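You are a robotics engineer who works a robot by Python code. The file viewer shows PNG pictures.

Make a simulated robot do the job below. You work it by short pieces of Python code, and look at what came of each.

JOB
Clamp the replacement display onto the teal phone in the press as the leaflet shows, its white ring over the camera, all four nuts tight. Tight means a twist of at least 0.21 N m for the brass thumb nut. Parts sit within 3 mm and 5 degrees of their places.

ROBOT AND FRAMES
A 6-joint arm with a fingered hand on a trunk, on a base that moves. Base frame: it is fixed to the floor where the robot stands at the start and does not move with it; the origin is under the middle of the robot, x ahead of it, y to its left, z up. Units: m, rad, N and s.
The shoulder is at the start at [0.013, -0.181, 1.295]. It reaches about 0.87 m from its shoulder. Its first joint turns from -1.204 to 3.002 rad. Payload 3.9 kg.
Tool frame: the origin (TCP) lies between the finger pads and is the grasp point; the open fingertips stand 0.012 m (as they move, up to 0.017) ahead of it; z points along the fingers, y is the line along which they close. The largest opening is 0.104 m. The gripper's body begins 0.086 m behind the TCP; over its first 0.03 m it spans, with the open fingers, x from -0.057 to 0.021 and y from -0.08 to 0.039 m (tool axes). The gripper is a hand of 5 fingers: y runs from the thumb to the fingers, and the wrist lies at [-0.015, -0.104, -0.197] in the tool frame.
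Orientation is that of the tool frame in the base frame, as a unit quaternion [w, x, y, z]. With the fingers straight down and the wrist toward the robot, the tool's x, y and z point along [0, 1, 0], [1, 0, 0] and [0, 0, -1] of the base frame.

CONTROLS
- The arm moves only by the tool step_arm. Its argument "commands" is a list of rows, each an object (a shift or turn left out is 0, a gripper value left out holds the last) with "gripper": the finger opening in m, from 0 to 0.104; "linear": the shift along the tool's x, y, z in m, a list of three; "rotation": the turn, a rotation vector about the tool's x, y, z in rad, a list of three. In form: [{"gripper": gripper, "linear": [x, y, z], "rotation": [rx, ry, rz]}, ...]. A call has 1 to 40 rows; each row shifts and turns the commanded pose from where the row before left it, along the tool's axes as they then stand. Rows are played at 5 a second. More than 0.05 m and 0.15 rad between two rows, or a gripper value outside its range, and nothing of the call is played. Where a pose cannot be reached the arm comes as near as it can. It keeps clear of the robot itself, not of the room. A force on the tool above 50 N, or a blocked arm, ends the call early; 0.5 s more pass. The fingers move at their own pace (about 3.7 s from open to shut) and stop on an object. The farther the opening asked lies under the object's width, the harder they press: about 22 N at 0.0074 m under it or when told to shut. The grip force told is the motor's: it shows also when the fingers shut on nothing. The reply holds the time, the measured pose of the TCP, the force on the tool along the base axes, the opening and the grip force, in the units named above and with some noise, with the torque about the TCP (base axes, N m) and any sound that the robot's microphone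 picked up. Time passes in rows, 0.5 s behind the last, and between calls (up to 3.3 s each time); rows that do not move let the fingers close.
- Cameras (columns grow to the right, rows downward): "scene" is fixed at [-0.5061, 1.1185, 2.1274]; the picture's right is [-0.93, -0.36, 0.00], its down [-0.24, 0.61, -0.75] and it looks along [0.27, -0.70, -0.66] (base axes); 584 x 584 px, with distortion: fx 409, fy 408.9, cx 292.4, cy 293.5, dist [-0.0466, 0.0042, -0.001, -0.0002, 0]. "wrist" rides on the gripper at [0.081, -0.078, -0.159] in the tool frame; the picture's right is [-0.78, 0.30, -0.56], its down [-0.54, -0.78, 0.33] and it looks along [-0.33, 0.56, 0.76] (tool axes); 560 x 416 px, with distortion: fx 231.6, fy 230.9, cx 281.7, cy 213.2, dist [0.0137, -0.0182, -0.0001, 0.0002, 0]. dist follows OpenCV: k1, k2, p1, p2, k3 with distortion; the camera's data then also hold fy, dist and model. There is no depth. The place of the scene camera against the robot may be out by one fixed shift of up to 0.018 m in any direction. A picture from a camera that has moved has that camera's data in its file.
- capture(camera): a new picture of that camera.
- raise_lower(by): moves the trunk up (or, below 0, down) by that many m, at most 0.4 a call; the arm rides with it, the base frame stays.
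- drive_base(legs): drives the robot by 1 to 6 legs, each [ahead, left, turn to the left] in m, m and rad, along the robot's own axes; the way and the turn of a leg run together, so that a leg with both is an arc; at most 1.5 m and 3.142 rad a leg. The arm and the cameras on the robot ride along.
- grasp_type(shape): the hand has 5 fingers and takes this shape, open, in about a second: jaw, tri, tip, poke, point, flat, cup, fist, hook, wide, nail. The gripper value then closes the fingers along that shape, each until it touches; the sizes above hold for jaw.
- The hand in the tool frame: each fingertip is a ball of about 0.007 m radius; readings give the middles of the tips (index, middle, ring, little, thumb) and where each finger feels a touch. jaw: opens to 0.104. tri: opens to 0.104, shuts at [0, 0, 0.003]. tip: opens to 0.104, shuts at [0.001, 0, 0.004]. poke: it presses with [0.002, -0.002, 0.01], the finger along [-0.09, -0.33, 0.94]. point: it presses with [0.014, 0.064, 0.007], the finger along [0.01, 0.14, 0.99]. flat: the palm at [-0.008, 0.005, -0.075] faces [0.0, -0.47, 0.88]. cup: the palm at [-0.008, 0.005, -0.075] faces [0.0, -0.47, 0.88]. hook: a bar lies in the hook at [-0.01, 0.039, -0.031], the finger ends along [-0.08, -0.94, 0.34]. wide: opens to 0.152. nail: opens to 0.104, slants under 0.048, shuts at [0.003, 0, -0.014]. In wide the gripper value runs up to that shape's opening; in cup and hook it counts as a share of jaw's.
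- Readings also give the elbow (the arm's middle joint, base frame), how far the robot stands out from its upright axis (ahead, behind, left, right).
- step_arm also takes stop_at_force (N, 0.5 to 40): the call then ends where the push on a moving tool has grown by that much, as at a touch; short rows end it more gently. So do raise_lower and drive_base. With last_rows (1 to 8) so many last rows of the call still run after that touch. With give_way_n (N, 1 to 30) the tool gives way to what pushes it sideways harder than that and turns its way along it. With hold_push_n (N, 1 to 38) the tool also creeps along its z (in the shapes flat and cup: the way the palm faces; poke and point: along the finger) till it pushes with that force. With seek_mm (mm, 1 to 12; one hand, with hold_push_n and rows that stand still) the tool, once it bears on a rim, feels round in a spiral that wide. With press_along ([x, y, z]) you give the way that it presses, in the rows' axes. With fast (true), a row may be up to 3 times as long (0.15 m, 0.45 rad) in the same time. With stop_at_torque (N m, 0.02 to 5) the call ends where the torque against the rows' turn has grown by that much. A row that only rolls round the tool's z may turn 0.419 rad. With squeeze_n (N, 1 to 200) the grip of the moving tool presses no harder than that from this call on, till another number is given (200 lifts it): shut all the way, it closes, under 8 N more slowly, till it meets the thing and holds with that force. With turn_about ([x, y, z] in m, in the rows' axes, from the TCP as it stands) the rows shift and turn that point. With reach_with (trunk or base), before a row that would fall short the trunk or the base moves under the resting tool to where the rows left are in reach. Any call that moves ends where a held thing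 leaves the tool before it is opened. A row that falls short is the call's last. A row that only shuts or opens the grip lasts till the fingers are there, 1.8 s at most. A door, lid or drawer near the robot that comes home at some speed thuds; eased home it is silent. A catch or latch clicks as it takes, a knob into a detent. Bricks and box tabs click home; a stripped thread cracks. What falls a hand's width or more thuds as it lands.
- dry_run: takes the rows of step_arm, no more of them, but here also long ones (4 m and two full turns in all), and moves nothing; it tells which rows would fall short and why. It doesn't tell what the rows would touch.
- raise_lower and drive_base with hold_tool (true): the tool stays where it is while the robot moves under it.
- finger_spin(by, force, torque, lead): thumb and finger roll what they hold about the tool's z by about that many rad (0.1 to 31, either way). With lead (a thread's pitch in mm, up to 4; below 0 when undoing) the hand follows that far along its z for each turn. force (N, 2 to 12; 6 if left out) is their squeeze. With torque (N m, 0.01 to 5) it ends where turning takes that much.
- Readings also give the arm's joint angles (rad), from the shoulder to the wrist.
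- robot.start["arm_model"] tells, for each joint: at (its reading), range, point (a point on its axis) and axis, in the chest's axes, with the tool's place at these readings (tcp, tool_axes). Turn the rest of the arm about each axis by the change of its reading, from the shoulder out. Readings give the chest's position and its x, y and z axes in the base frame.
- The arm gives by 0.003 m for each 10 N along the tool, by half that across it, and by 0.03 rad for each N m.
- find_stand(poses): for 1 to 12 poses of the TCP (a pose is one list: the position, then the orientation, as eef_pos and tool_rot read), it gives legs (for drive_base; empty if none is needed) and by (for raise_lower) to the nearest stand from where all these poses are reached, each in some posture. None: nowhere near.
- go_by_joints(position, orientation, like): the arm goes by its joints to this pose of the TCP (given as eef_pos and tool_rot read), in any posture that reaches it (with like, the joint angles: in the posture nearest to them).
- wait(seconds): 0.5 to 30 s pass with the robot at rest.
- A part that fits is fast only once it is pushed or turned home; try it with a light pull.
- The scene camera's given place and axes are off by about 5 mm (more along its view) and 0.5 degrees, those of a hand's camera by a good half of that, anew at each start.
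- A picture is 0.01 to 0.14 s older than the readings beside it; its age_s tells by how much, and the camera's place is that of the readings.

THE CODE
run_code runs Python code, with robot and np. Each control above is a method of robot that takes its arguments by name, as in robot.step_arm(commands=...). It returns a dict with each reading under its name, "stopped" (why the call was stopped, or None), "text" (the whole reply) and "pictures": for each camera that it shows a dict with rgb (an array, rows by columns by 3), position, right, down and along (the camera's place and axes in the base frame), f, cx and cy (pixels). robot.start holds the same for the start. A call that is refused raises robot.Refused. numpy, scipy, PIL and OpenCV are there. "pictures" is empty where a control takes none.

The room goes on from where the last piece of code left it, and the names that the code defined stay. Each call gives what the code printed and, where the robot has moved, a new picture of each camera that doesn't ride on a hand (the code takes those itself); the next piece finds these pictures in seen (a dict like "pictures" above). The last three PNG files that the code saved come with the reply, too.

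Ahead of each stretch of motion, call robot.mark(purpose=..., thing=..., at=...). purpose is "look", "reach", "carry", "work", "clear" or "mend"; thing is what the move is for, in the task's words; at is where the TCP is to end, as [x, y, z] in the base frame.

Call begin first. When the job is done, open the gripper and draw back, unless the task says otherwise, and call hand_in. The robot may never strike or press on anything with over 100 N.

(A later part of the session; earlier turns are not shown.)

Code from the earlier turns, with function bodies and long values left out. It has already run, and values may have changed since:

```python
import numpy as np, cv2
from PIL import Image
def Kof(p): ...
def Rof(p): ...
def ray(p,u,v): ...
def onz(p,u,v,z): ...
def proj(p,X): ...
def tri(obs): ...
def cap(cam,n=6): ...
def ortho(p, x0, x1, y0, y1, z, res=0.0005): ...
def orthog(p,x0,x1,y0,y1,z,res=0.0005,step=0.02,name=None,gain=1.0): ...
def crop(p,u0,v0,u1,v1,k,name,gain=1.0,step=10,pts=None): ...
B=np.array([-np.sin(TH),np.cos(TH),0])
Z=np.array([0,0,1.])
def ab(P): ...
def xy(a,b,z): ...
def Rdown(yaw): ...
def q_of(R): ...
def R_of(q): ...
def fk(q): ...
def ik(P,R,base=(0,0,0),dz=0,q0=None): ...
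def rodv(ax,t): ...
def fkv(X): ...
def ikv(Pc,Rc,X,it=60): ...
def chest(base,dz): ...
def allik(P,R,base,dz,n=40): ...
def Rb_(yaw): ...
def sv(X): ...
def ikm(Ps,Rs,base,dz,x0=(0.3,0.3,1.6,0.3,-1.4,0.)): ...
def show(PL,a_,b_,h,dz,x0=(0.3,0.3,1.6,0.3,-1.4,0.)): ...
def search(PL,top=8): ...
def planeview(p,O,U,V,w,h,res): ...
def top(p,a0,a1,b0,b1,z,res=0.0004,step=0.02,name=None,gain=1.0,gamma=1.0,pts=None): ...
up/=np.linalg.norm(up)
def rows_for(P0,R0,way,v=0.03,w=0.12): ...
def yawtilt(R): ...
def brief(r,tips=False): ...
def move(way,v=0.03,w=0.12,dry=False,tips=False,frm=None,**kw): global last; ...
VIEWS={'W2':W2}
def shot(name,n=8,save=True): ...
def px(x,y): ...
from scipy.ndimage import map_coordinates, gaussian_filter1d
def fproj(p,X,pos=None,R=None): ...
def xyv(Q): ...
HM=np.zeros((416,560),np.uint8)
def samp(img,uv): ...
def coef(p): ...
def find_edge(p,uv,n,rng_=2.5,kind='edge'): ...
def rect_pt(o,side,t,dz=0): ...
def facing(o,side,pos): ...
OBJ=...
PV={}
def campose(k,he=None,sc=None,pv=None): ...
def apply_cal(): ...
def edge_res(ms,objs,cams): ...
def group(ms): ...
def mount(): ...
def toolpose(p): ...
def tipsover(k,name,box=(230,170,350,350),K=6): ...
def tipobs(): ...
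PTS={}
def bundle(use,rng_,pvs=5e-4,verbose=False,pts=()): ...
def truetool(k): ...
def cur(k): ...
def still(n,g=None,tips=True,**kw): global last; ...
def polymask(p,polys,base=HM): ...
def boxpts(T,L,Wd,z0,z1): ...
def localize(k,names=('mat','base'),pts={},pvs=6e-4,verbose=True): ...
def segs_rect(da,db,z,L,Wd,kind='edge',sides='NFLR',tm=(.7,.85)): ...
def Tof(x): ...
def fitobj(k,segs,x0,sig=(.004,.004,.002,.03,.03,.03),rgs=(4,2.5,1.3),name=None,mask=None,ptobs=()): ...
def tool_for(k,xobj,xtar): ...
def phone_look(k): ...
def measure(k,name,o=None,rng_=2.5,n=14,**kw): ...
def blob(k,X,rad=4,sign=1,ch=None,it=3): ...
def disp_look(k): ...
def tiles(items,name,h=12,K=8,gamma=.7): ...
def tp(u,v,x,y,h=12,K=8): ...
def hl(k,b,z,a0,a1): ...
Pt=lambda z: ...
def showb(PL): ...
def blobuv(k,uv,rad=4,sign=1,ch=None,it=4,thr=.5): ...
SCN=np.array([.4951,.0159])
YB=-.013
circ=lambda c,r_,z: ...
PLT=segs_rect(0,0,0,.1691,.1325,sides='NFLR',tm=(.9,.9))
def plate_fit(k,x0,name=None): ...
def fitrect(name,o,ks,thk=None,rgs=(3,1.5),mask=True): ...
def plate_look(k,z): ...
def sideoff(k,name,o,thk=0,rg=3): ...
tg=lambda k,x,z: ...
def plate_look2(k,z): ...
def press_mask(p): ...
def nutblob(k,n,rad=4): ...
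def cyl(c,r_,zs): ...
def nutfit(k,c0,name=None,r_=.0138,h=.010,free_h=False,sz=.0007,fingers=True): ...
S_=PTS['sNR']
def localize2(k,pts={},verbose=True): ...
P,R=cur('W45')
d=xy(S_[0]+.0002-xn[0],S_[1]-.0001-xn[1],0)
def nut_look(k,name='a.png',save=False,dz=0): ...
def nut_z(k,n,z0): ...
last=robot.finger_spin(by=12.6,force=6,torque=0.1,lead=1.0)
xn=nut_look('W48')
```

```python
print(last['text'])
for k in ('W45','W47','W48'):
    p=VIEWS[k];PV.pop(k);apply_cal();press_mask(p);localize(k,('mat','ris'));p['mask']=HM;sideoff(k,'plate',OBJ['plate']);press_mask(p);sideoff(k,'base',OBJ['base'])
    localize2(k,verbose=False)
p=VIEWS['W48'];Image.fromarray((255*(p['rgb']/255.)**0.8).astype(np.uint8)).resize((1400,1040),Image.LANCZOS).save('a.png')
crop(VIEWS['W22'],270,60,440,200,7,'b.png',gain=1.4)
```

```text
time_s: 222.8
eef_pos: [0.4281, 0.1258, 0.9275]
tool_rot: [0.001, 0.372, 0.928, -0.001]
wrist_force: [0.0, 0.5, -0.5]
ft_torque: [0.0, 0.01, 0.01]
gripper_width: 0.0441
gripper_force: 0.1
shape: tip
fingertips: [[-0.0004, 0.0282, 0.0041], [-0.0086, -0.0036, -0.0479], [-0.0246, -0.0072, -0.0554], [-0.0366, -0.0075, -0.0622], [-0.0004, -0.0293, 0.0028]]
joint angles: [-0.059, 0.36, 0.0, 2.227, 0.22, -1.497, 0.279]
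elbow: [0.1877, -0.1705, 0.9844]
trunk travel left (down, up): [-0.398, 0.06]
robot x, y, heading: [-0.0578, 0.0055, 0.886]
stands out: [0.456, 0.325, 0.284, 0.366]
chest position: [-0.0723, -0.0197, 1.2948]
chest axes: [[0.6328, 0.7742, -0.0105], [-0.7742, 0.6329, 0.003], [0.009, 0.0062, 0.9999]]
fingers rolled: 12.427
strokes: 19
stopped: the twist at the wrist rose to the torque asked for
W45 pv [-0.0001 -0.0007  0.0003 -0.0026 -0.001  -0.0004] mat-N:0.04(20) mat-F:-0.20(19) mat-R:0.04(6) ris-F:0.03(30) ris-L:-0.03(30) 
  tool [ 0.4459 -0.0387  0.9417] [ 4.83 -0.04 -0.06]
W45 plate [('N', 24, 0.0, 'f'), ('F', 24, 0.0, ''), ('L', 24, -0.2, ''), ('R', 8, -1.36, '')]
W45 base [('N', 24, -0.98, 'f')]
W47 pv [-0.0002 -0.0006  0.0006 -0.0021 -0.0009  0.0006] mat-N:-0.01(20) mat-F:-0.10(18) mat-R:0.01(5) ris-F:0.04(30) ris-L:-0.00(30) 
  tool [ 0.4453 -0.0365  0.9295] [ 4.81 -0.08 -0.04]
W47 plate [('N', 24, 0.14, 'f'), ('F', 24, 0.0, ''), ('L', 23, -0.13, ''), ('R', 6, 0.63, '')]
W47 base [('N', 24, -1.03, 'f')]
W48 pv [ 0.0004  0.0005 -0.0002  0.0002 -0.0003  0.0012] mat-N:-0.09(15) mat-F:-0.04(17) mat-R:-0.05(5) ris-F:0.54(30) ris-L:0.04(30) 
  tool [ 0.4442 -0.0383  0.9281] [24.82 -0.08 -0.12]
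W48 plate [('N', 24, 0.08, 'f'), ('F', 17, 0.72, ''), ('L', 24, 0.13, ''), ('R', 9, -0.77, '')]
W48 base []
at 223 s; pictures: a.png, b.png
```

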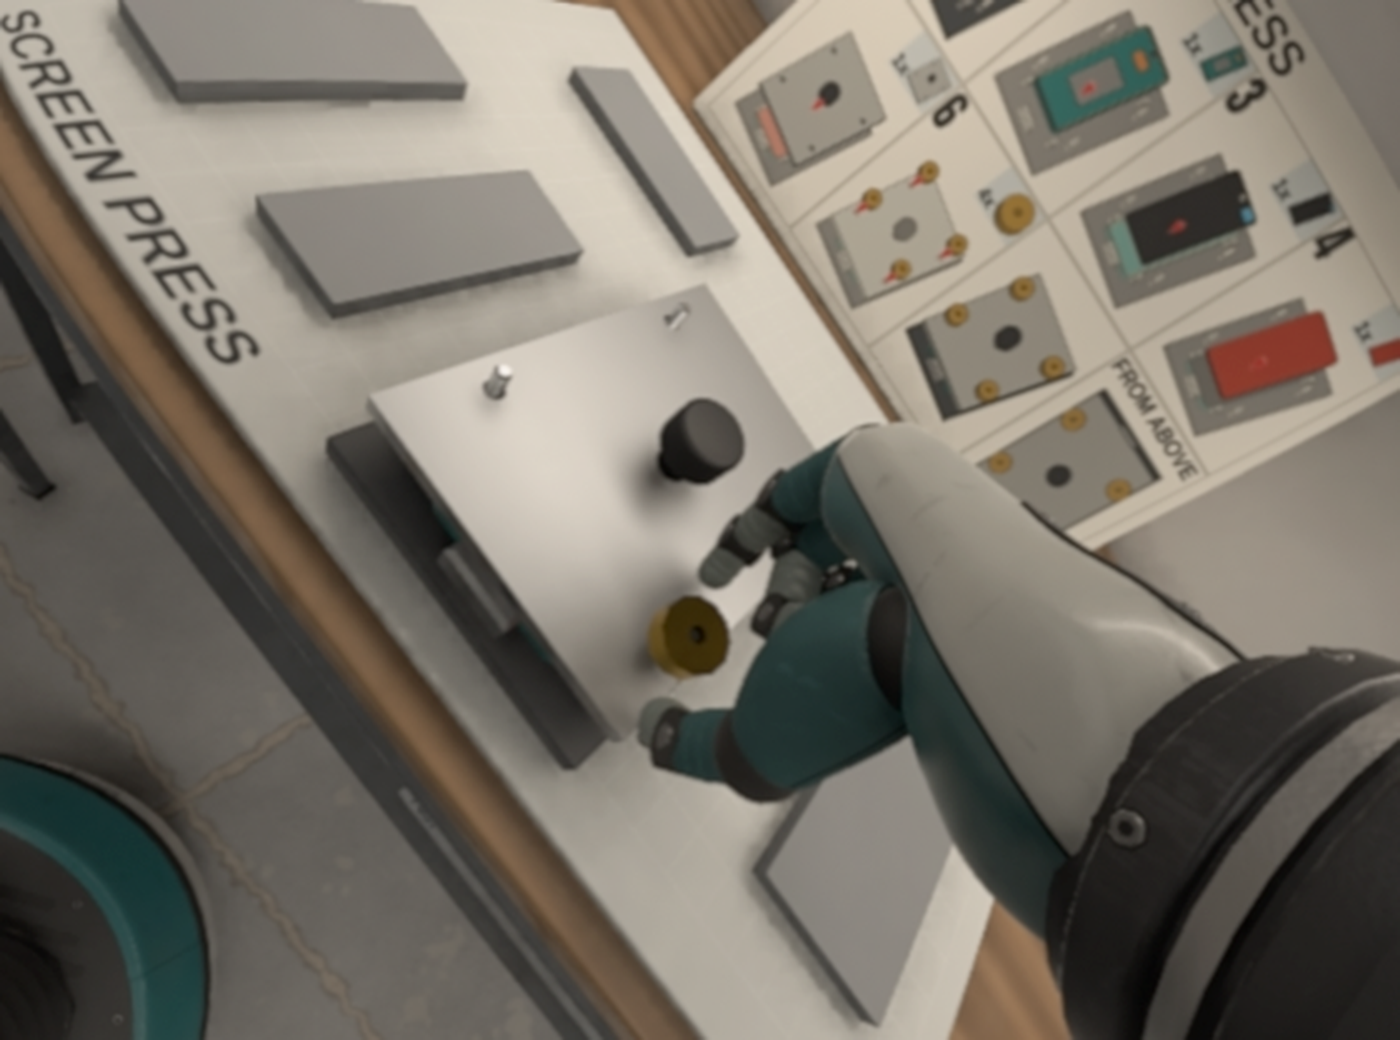

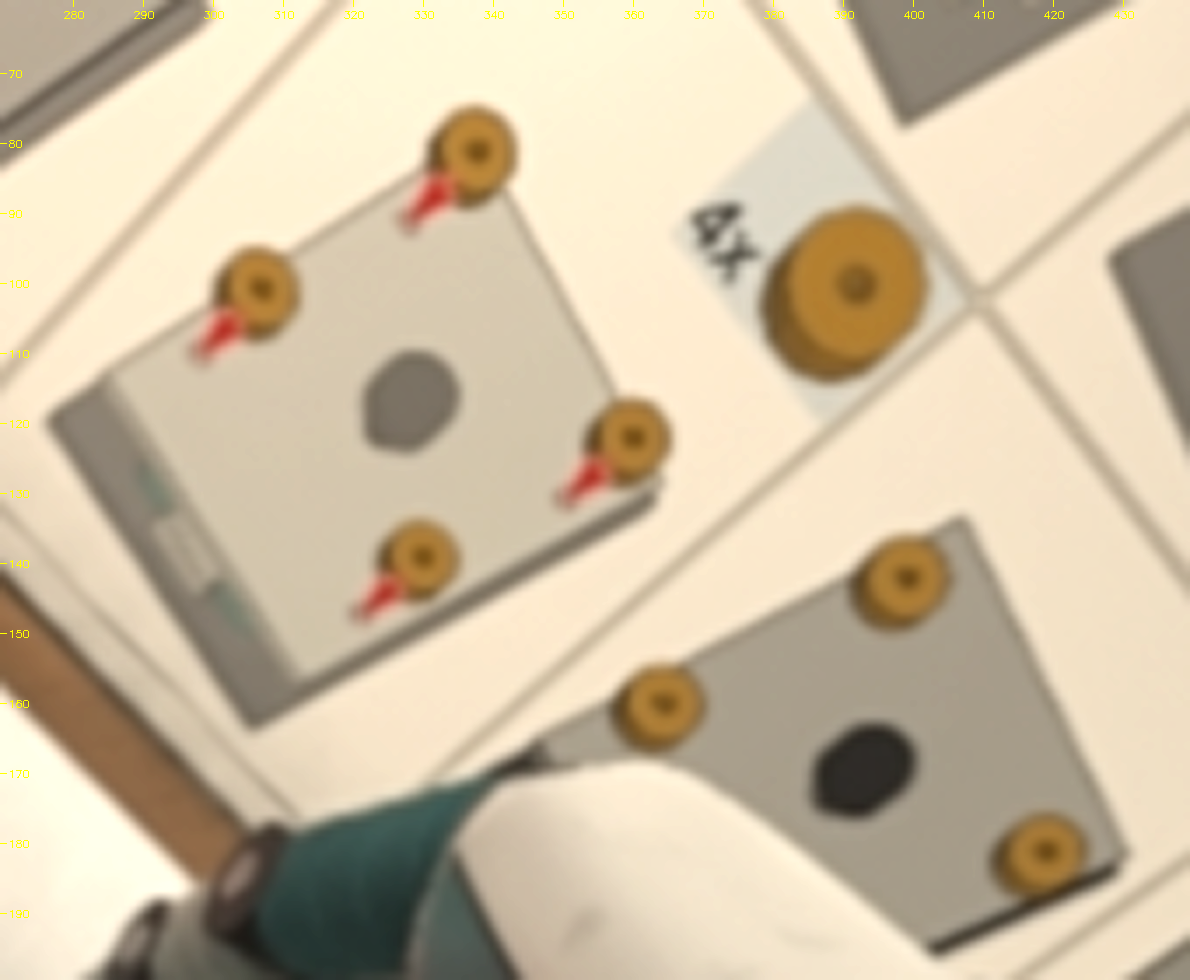

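```python
def tz(r): return -r['ft_torque'][2]
P,R=cur('W48')
Pq=xy(S_[0],S_[1],.9268)-R[:,1]*.001
move([(Pq,R,.034),(Pq,R,.028),(Pq,R,.012),(Pq,R,.012)],frm=(P,R),squeeze_n=26,tips=True)
def twist(n,step,T):
    global last
    y0=yawtilt(R_of(last['tool_rot']))[0]
    last=robot.step_arm(commands=[{'rotation':[0,0,step]} for i in range(n)],stop_at_torque=T,turn_about=[0,.001,0]);brief(last,True);print('turned',y0-yawtilt(R_of(last['tool_rot']))[0])
p=shot('W49',save=False)
twist(16,.04,.27)
p=shot('W50',save=False);apply_cal()
Image.fromarray(np.hstack([cv2.resize((255*(VIEWS[k]['rgb'][215:295,240:320]/255.)**.7).astype(np.uint8),None,fx=8,fy=8,interpolation=cv2.INTER_CUBIC) for k in ('W49','W50')])).save('a.png')
```

```text
t 225.1 ab [ 0.4468 -0.0379  0.9264] yaw/tilt [24.92 -0.08 -0.08] F(ab) [-1.6  1.3 -0.6] T [ 0.03 -0.06  0.07] g 0.0229 22.5 stop: None
  q [-0.058, 0.361, 0.0, 2.22, 0.223, -1.491, 0.278] [-0.398, 0.06]
  tips [[0.0045, 0.0156, 0.0027], [-0.0091, -0.004, -0.0562], [-0.0258, -0.0054, -0.064], [-0.0357, -0.0068, -0.068], [-0.0034, -0.0169, 0.0021]]
   mean force : [-0.16, -0.02, 0.31]
   touch : [[0.003, 0.013, 0.0029], None, None, None, [-0.0026, -0.0134, 0.0021]]
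   joints allow a turn about the tool's z of : [0.873, -1.745]
t 228.6 ab [ 0.4445 -0.0404  0.9271] yaw/tilt [-11.36  -0.25  -0.26] F(ab) [-1.  -3.5  0.1] T [-0.02 -0.01  0.07] g 0.0228 21.6 stop: None
  q [0.059, 0.007, 0.0, 2.098, -0.401, -1.628, 0.578] [-0.398, 0.06]
  tips [[0.0021, 0.0162, 0.0035], [-0.0096, -0.0015, -0.0597], [-0.0246, -0.0041, -0.0652], [-0.0375, -0.0052, -0.0712], [0.0028, -0.0177, 0.0021]]
   touch : [[0.003, 0.0134, 0.0037], None, None, None, [0.0026, -0.0131, 0.0017]]
   joints allow a turn about the tool's z of : [0.175, -2.443]
turned 36.27945358906849
at 229 s; pictures: scene, a.png
```

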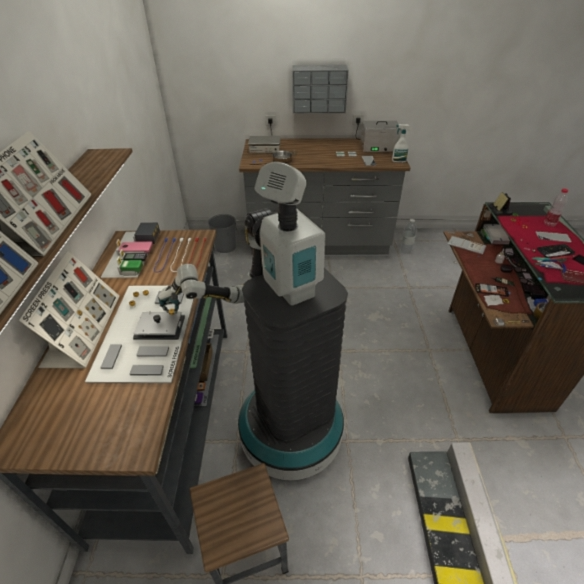

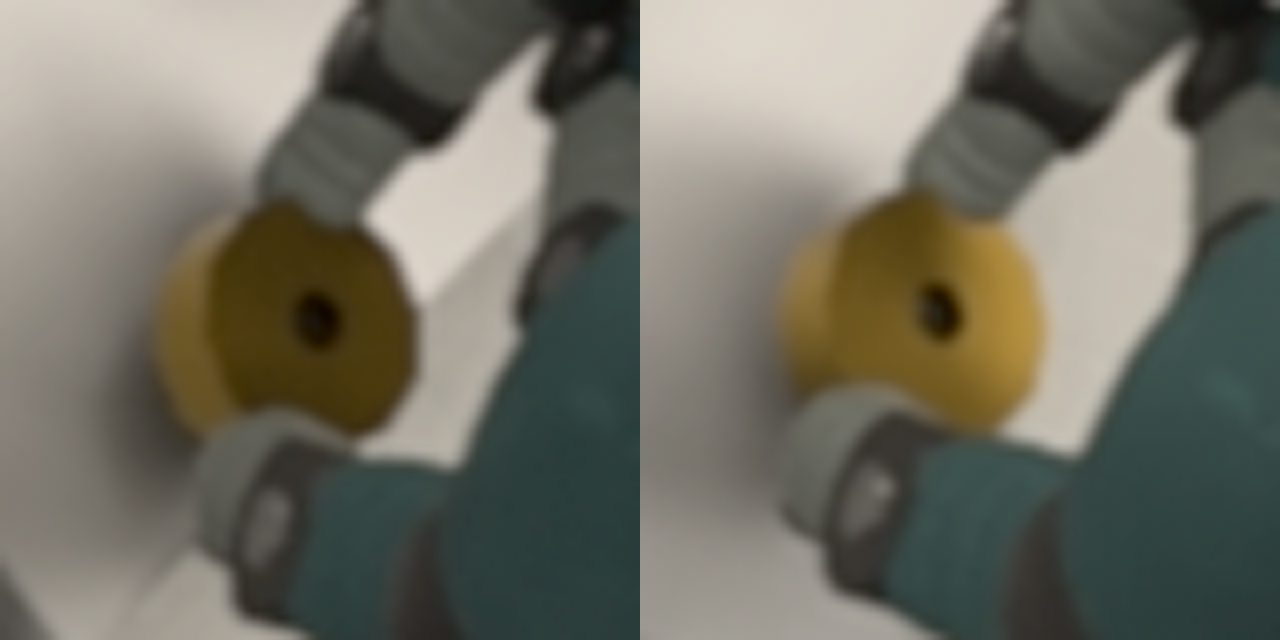

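```python
def nutphase(k,n,z,show=None):
    p=VIEWS[k];c=PTS[n];hole=blobuv(k,fproj(p,xy(c[0],c[1],z))[0],7,-1,ch=(1,0,0),thr=.5,it=6);c=ab(onz(p,*hole,z));cam=ab(p['position'])
    a0=np.arctan2(c[1]-cam[1],c[0]-cam[0]);ths=a0+np.radians(np.arange(-105,106,1.5));rr=np.arange(.011,.0168,.00004);out=[]
    Pt,Rt=truetool(k);tips=[ab(Pt+Rt@np.array(p['r']['fingertips'][i]))-c for i in (0,4)]
    for t in ths:
        if any(np.hypot(*q[:2])<.024 and abs((np.arctan2(q[1],q[0])-t+np.pi)%(2*np.pi)-np.pi)<.6 for q in tips): continue
        pr=samp(coef(p),fproj(p,xyv(np.c_[c[0]+rr*np.cos(t),c[1]+rr*np.sin(t),rr*0+z])))[:,2];g=gaussian_filter1d(pr,8,order=1);i=g.argmax()
        if 10<i<len(rr)-10 and g[i]>.3: out.append((t,rr[i]*1000))
    t,r_=np.array(out).T;M=np.c_[[np.cos(12*t),np.sin(12*t)]+[((t-a0)/2)**j for j in range(6)]].T;w=np.ones(len(t))
    for _ in range(5):
        co=np.linalg.lstsq(M*w[:,None],r_*w,rcond=None)[0];e=r_-M@co;w=1/np.sqrt(1+(e/.1)**2)
    ph=np.degrees(np.arctan2(co[1],co[0]))/12%30;print(k,'vertex at %.1f deg (mod 30), amp %.2f mm, rms %.2f, n %d'%(ph,np.hypot(*co[:2]),e.std(),len(t)));return ph
for k in ('W49','W50'): localize2(k)
for k,z in (('W47',.93),('W48',.9275),('W49',.9275),('W50',.9275)): nutphase(k,'sNR',z);nut_z(k,'sNR',z)
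Image.fromarray(np.hstack([top(VIEWS[k],S_[0]-.02,S_[0]+.02,S_[1]-.02,S_[1]+.02,.9275,res=0.00009,step=0.1,gamma=.6)[:440,:440] for k in ('W48','W49','W50')])).save('a.png')
```

```text
W49 pv [ 0.0003  0.0003  0.0003  0.0009 -0.0005  0.0011] mat-N:0.12 mat-F:-0.00 mat-R:0.01 ris-F:0.56 ris-L:-0.09 plate-N:-0.08 plate-F:-0.65 plate-L:0.26 plate-R:0.02 {} 
  tool [ 0.4451 -0.0376  0.927 ] [24.96 -0.06 -0.12]
W50 pv [-0.0012 -0.0001 -0.0003  0.0003  0.0004 -0.0002] mat-N:0.30 mat-F:-0.09 mat-R:0.07 ris-F:0.14 ris-L:0.05 plate-N:-0.56 plate-F:-0.42 plate-L:-0.37 plate-R:0.50 {} 
  tool [ 0.4451 -0.0384  0.9271] [-11.36  -0.2   -0.25]
W47 vertex at 23.5 deg (mod 30), amp 0.15 mm, rms 0.06, n 85
nut top z 0.9306 miss px 0.05
W48 vertex at 11.4 deg (mod 30), amp 0.13 mm, rms 0.08, n 141
nut top z 0.9273 miss px 0.15
W49 vertex at 26.1 deg (mod 30), amp 0.17 mm, rms 0.06, n 85
nut top z 0.9269 miss px 0.37
W50 vertex at 8.3 deg (mod 30), amp 0.07 mm, rms 0.57, n 93
nut top z 0.9261 miss px 0.21
at 229 s; pictures: a.png
```

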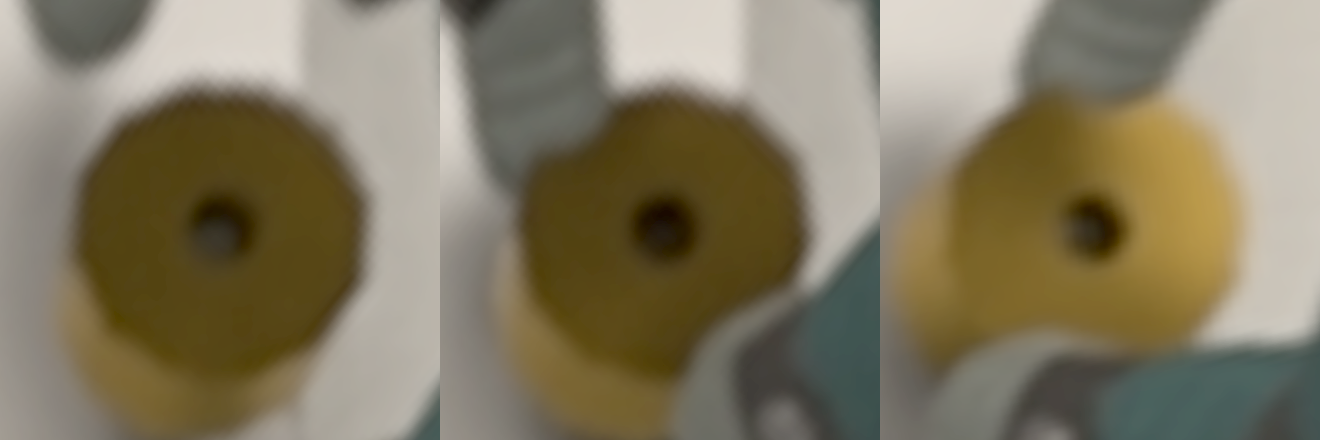

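```python
tiles([(k,PTS['n3']-[0,0,.008],'n') for k in ('W44','W43','W34','W21')],'a.png',h=17,K=10,gamma=.8)
p=VIEWS['W22'];tiles([('W22',PTS['n1']-[0,0,.008],'n'),('W40',PTS['n3']-[0,0,.008],'n'),('W40',PTS['n2']-[0,0,.008],'n'),('W3',PTS['n3']-[0,0,.008],'n')],'b.png',h=17,K=10,gamma=.8)
im=planeview(VIEWS['W31'],xy(.736,.04,.88)+up*0.16,-B,-up,0.24,0.17,0.00018);Image.fromarray(np.clip(im*1.3,0,255).astype(np.uint8)).save('c.png')
```

```text
at 229 s; pictures: a.png, b.png, c.png
```

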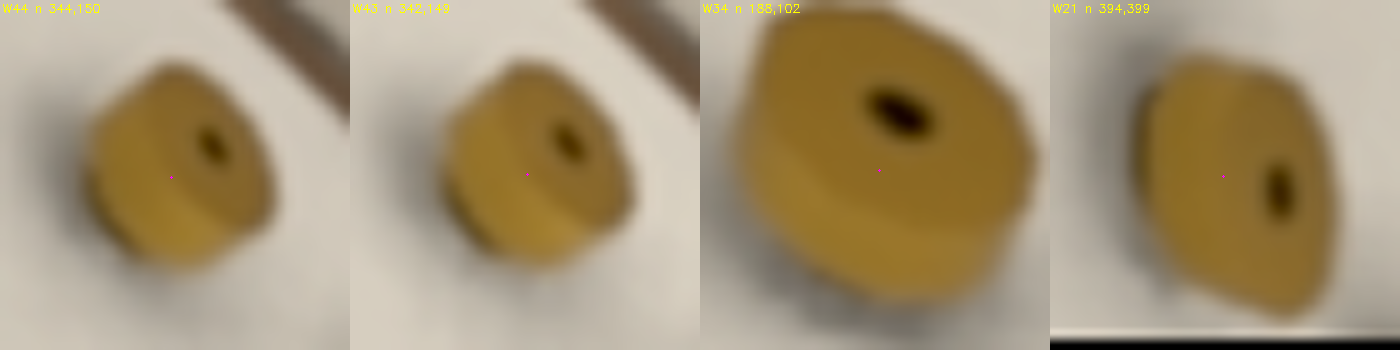

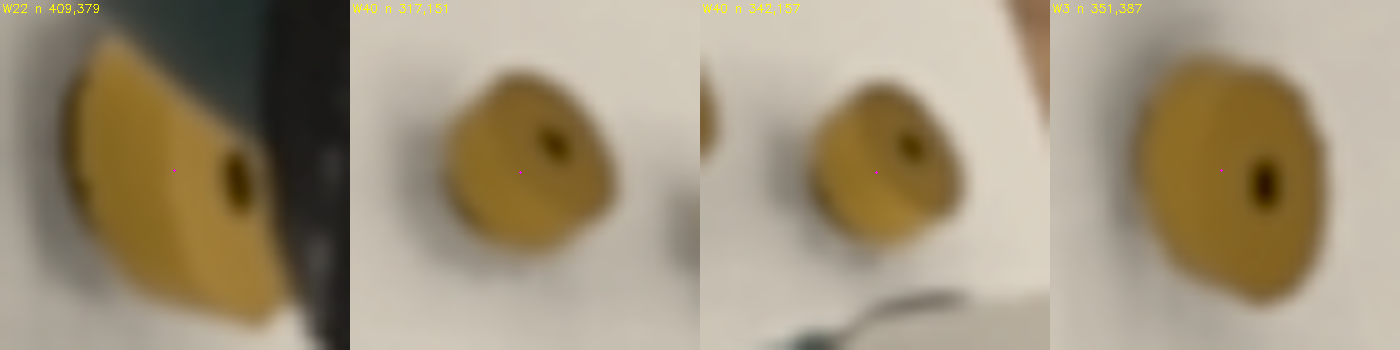

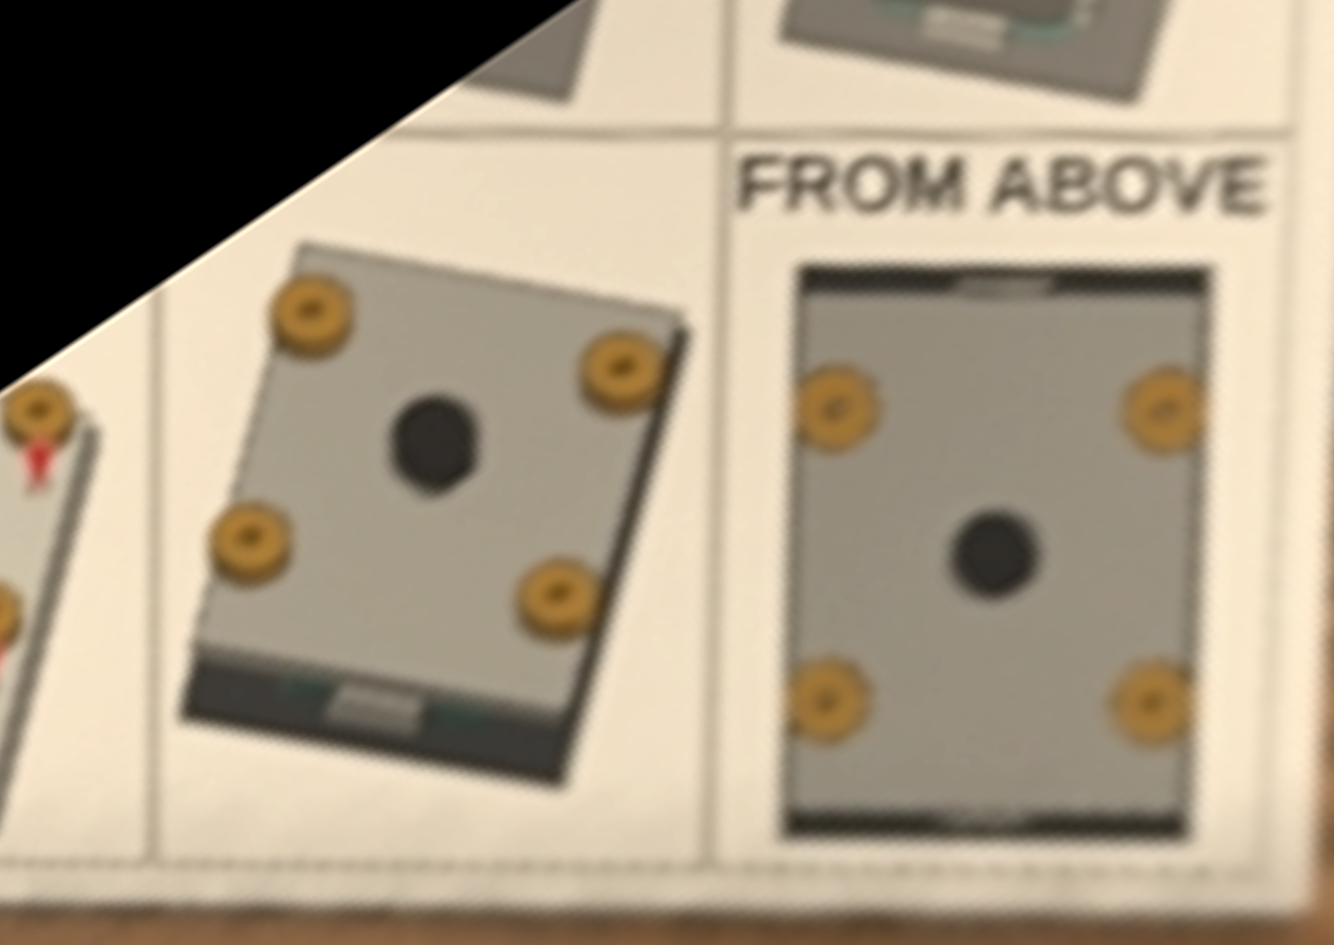

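```python
P,R=cur('W50');Rn=Rb_(12);Pq=xy(S_[0],S_[1],.9265)-Rn[:,1]*.0008
move([(P,R,.028),(P,R,.036),(Pq,Rn)],frm=(P,R),squeeze_n=200,w=.14,tips=True)
xn=nut_look('W51',dz=-.001);nutphase('W51','sNR',.9275);nut_z('W51','sNR',.9275)
```

```text
t 230.8 ab [ 0.4461 -0.0366  0.9277] yaw/tilt [11.63  0.1   0.24] F(ab) [0.  0.6 0. ] T [-0.02  0.03 -0.02] g 0.0385 0.1 stop: None
  q [-0.016, 0.199, 0.0, 2.194, -0.024, -1.555, 0.368] [-0.398, 0.06]
  tips [[0.0004, 0.0249, 0.0035], [-0.0096, -0.004, -0.0482], [-0.0253, -0.0069, -0.0552], [-0.0359, -0.0076, -0.0626], [0.0002, -0.0259, 0.0029]]
   joints allow a turn about the tool's z of : [0.524, -2.094]
W51 pv [ 0.0005  0.0006  0.0007  0.0003 -0.0014  0.0012] mat-N:0.25 mat-F:-0.10 mat-R:-0.06 ris-F:0.50 ris-L:-0.02 plate-N:-0.15 plate-F:-0.35 plate-L:0.02 plate-R:0.37 {} 
  tool [ 0.4454 -0.0361  0.9272] [11.73  0.03  0.15]
nut top [ 0.4458 -0.0371  0.9281] tilt [3.6 7.6] h 0.01 bottom [ 0.4444 -0.0365  0.9182] in tool [-0.0011  0.0002 -0.0009]
W51 vertex at 7.5 deg (mod 30), amp 0.13 mm, rms 0.12, n 141
nut top z 0.9281 miss px 0.26
at 231 s; pictures: scene, a.png
```

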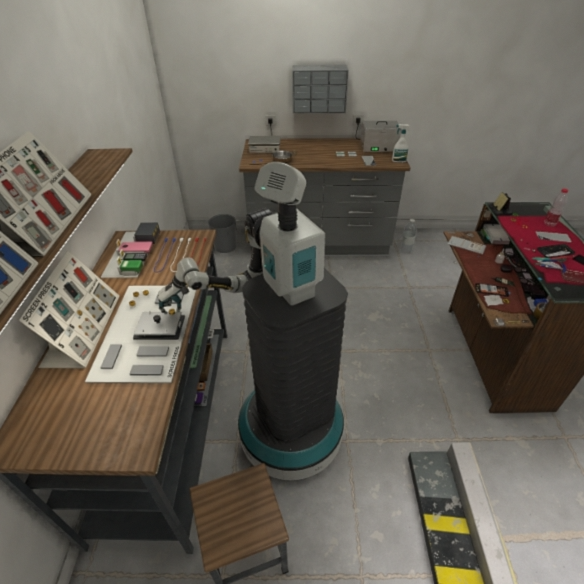

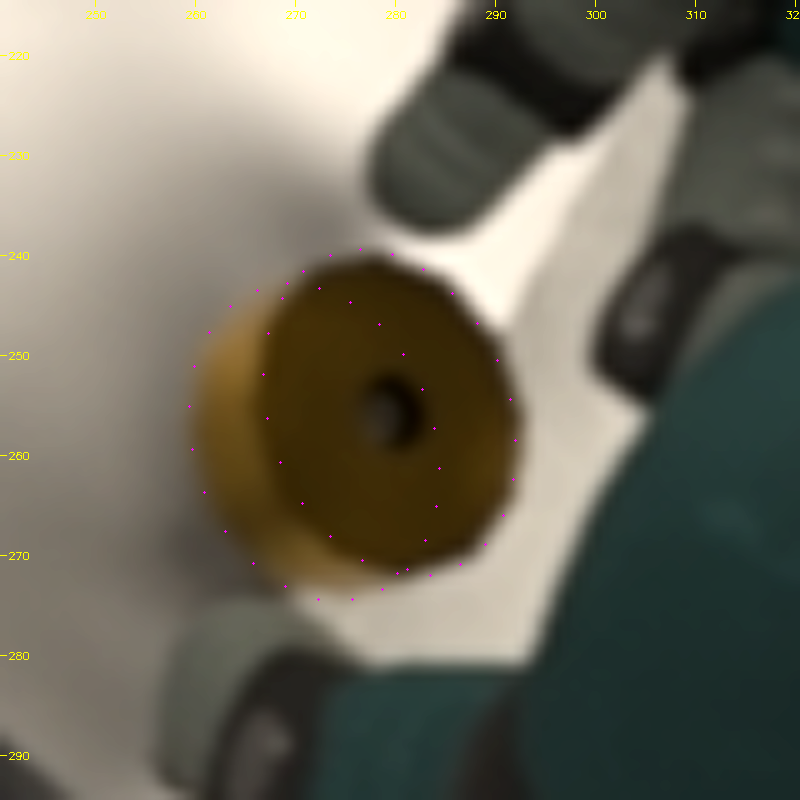

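```python
last=robot.finger_spin(by=9.4,force=8,torque=0.27,lead=1.0);brief(last,True)
xn=nut_look('W52',dz=-.001,save=True);nutphase('W52','sNR',.9272);nut_z('W52','sNR',.9272)
```

```text
t 302.1 ab [ 0.432  -0.0551  0.9198] yaw/tilt [-21.03  -1.46  -1.52] F(ab) [-1.3  1.4  4. ] T [0.06 0.06 0.02] g 0.0371 0.0 stop: it turns too hard, or the strokes slip, at about 0.21 N m
  q [0.044, -0.03, 0.0, 2.073, -0.524, -1.669, 0.689] [-0.398, 0.06]
  tips [[0.0004, 0.0249, 0.0035], [-0.0076, -0.0036, -0.0469], [-0.0251, -0.0083, -0.056], [-0.0359, -0.0076, -0.0626], [0.0002, -0.0259, 0.0029]]
   mean force : [-0.12, -0.79, 1.17]
   touch : [None, None, None, None, [0.0006, -0.026, 0.0087]]
   fingers rolled : 4.311
   strokes : 9
W52 pv [-0.0006 -0.0005  0.0001 -0.0027 -0.0015  0.002 ] mat-N:-0.01 mat-F:-0.16 mat-R:0.01 ris-F:0.11 plate-N:0.12 plate-F:-0.02 plate-R:-0.02 {} 
  tool [ 0.4314 -0.0529  0.9191] [-21.15  -1.48  -1.51]
nut top [ 0.4431 -0.0468  0.9201] tilt [21.7 24.7] h 0.01 bottom [ 0.4391 -0.0432  0.9117] in tool [ 0.0099  0.0088 -0.0014]
W52 vertex at 10.3 deg (mod 30), amp 0.06 mm, rms 0.10, n 137
nut top z 0.9216 miss px 0.04
at 302 s; pictures: scene, W52.png, a.png
```

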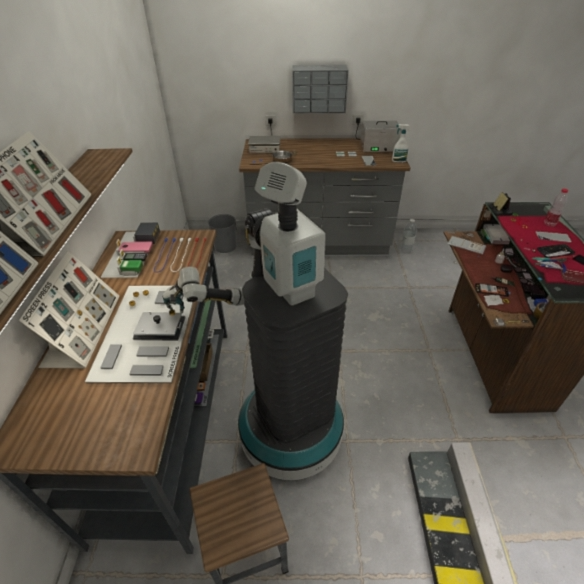

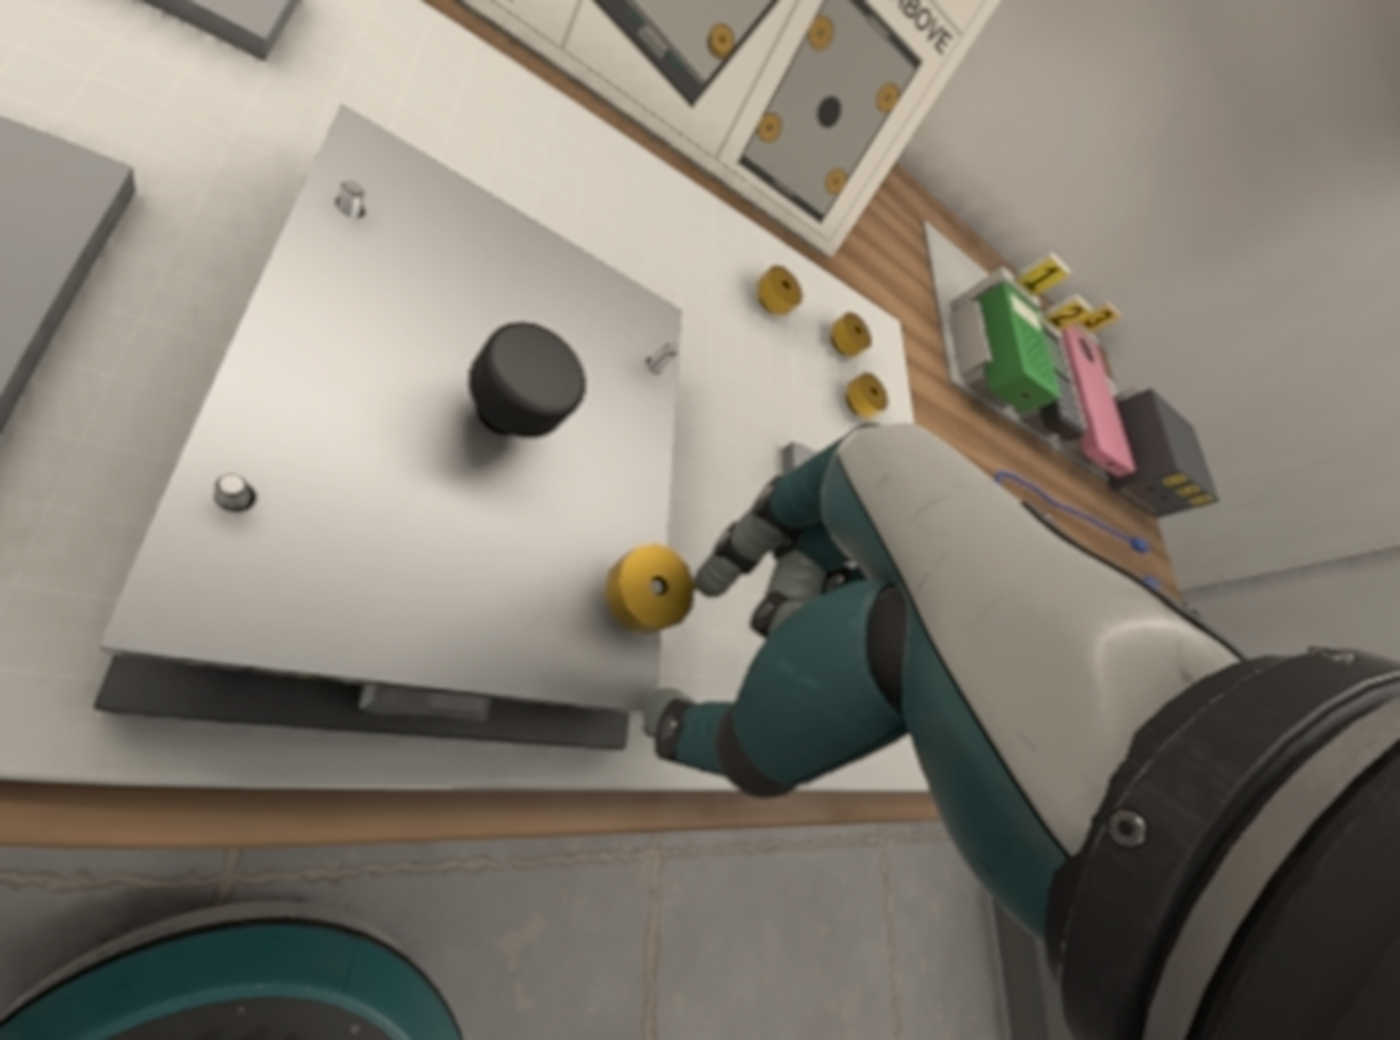

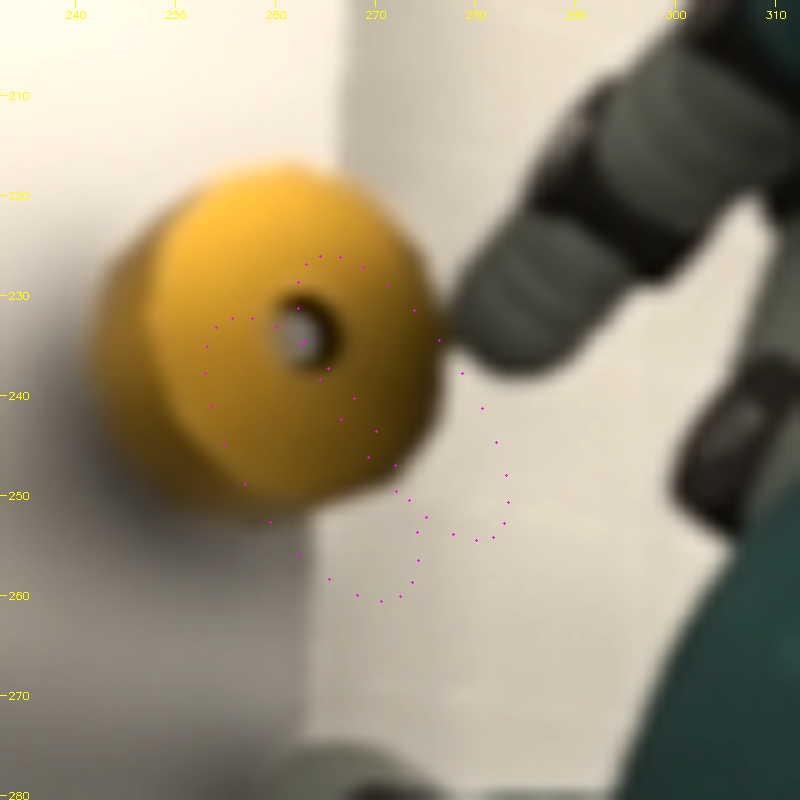

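```python
print(last['text'])
p=VIEWS['W52'];PV.pop('W52');apply_cal();press_mask(p);localize('W52',('mat','ris'),pts={n:nutblob('W52',n,3.5) for n in ('n3','n2','n1')});sideoff('W52','base',OBJ['base']);p['mask']=HM
x=fitobj('W52',PLT,[*SCN,.914,.05,0,YB],sig=(.002,.002,.003,.1,.1,.01),rgs=(8,4,2,1.3))
tiles([('W52',cyl(PTS[n],.003,[.9249,.912]),n+' ') for n in ('sNL','sFL','sFR')],'a.png',h=14,K=12,gamma=1)
tiles([('W52',cyl(PTS['sNR'],.0138,[.9275,.9175]),' ')],'b.png',h=28,K=12,gamma=1)
```

```text
time_s: 302.1
eef_pos: [0.4221, 0.1071, 0.9198]
tool_rot: [0.007, 0.704, 0.71, -0.017]
wrist_force: [-1.7, 0.8, 4.0]
mean force: [-0.12, -0.79, 1.17]
ft_torque: [0.03, 0.08, 0.02]
gripper_width: 0.0371
gripper_force: 0.0
shape: tip
fingertips: [[0.0004, 0.0249, 0.0035], [-0.0076, -0.0036, -0.0469], [-0.0251, -0.0083, -0.056], [-0.0359, -0.0076, -0.0626], [0.0002, -0.0259, 0.0029]]
touch: [-, -, -, -, [0.0006, -0.026, 0.0087]]
joint angles: [0.044, -0.03, 0.0, 2.073, -0.524, -1.669, 0.689]
elbow: [0.1076, -0.0625, 0.9654]
trunk travel left (down, up): [-0.398, 0.06]
robot x, y, heading: [-0.0576, 0.0051, 0.886]
stands out: [0.429, 0.325, 0.284, 0.361]
chest position: [-0.0741, -0.0194, 1.2945]
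chest axes: [[0.634, 0.7733, -0.0103], [-0.7733, 0.6341, 0.0017], [0.0078, 0.0069, 0.9999]]
fingers rolled: 4.311
strokes: 9
stopped: it turns too hard, or the strokes slip, at about 0.21 N m
W52 pv [-0.0003 -0.0005  0.0002 -0.0028 -0.0018  0.0018] mat-N:-0.01(11) mat-F:-0.10(18) mat-R:-0.04(8) ris-F:0.05(21) 
  tool [ 0.4314 -0.0532  0.9192] [-21.14  -1.5   -1.5 ]
W52 base [('N', 24, -1.02, 'f')]
obj [0.4946 0.0187 0.9124] deg [ 3.34 -1.04 -1.83] sd [0.0001 0.0001 0.0003 0.0031 0.0029 0.001 ] [(-0.02, 24), (0.04, 24), (0.02, 24), (-0.14, 23)]
at 302 s; pictures: a.png, b.png
```

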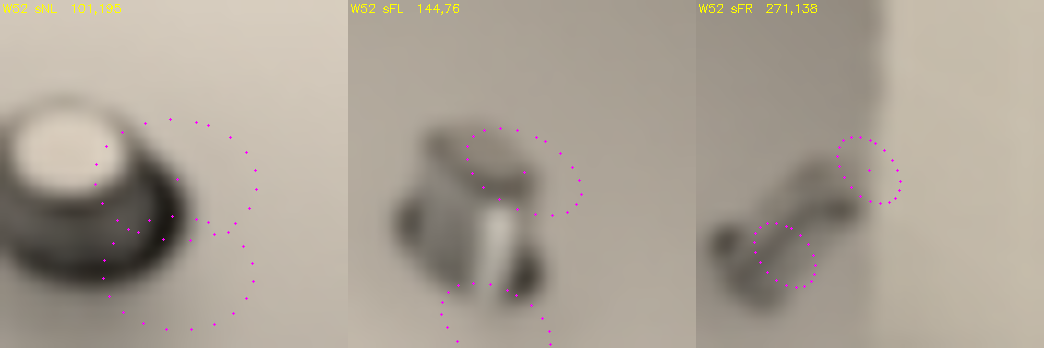

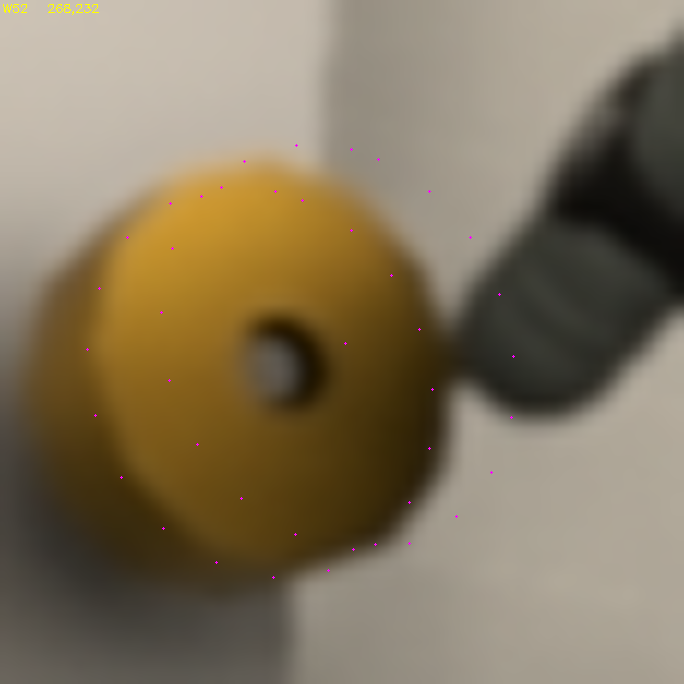

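```python
robot.mark(purpose='mend',thing='top plate of the press',at=xy(.446,-.035,.945).tolist())
P,R=cur('W52')
move([(P+Z*.007,R,None,.002),(P+Z*.028,R,.046,.011),(xy(.4455,-.035,.947),Rb_(15),None,.01)],frm=(P,R),w=.13,tips=True)
p=shot('W53');apply_cal();press_mask(p);localize('W53',('mat','ris'));sideoff('W53','base',OBJ['base']);p['mask']=HM
x=fitobj('W53',PLT,[.4946,.0187,.912,0,0,-.032],sig=(.003,.003,.003,.1,.1,.02),rgs=(8,4,2,1.3))
```

```text
t 304.8 ab [ 0.4466 -0.0365  0.9459] yaw/tilt [14.86  0.39 -0.27] F(ab) [ 0.8  0.  -0.1] T [-0.01  0.03 -0.03] g 0.0451 0.0 stop: None
  q [0.01, 0.23, 0.0, 2.234, 0.03, -1.607, 0.33] [-0.398, 0.06]
  tips [[0.0002, 0.03, 0.005], [-0.0076, -0.0036, -0.0469], [-0.0251, -0.0083, -0.056], [-0.0359, -0.0076, -0.0626], [-0.0006, -0.0312, 0.004]]
   joints allow a turn about the tool's z of : [0.524, -1.92]
W53 pv [-0.0002 -0.001   0.0007 -0.0019 -0.0016  0.0013] mat-N:-0.00(17) mat-F:-0.20(18) mat-R:0.01(6) ris-F:0.09(30) ris-L:-0.01(30) 
  tool [ 0.4466 -0.0361  0.9455] [14.91  0.29 -0.38]
W53 base [('N', 11, -1.8, 'f')]
obj [0.4953 0.0193 0.9114] deg [ 1.94 -0.71 -1.93] sd [0.0001 0.0001 0.0002 0.0048 0.0016 0.0015] [(0.01, 24), (0.01, 18), (0.01, 24), (-0.03, 10)]
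at 305 s; pictures: scene, W53.png
```

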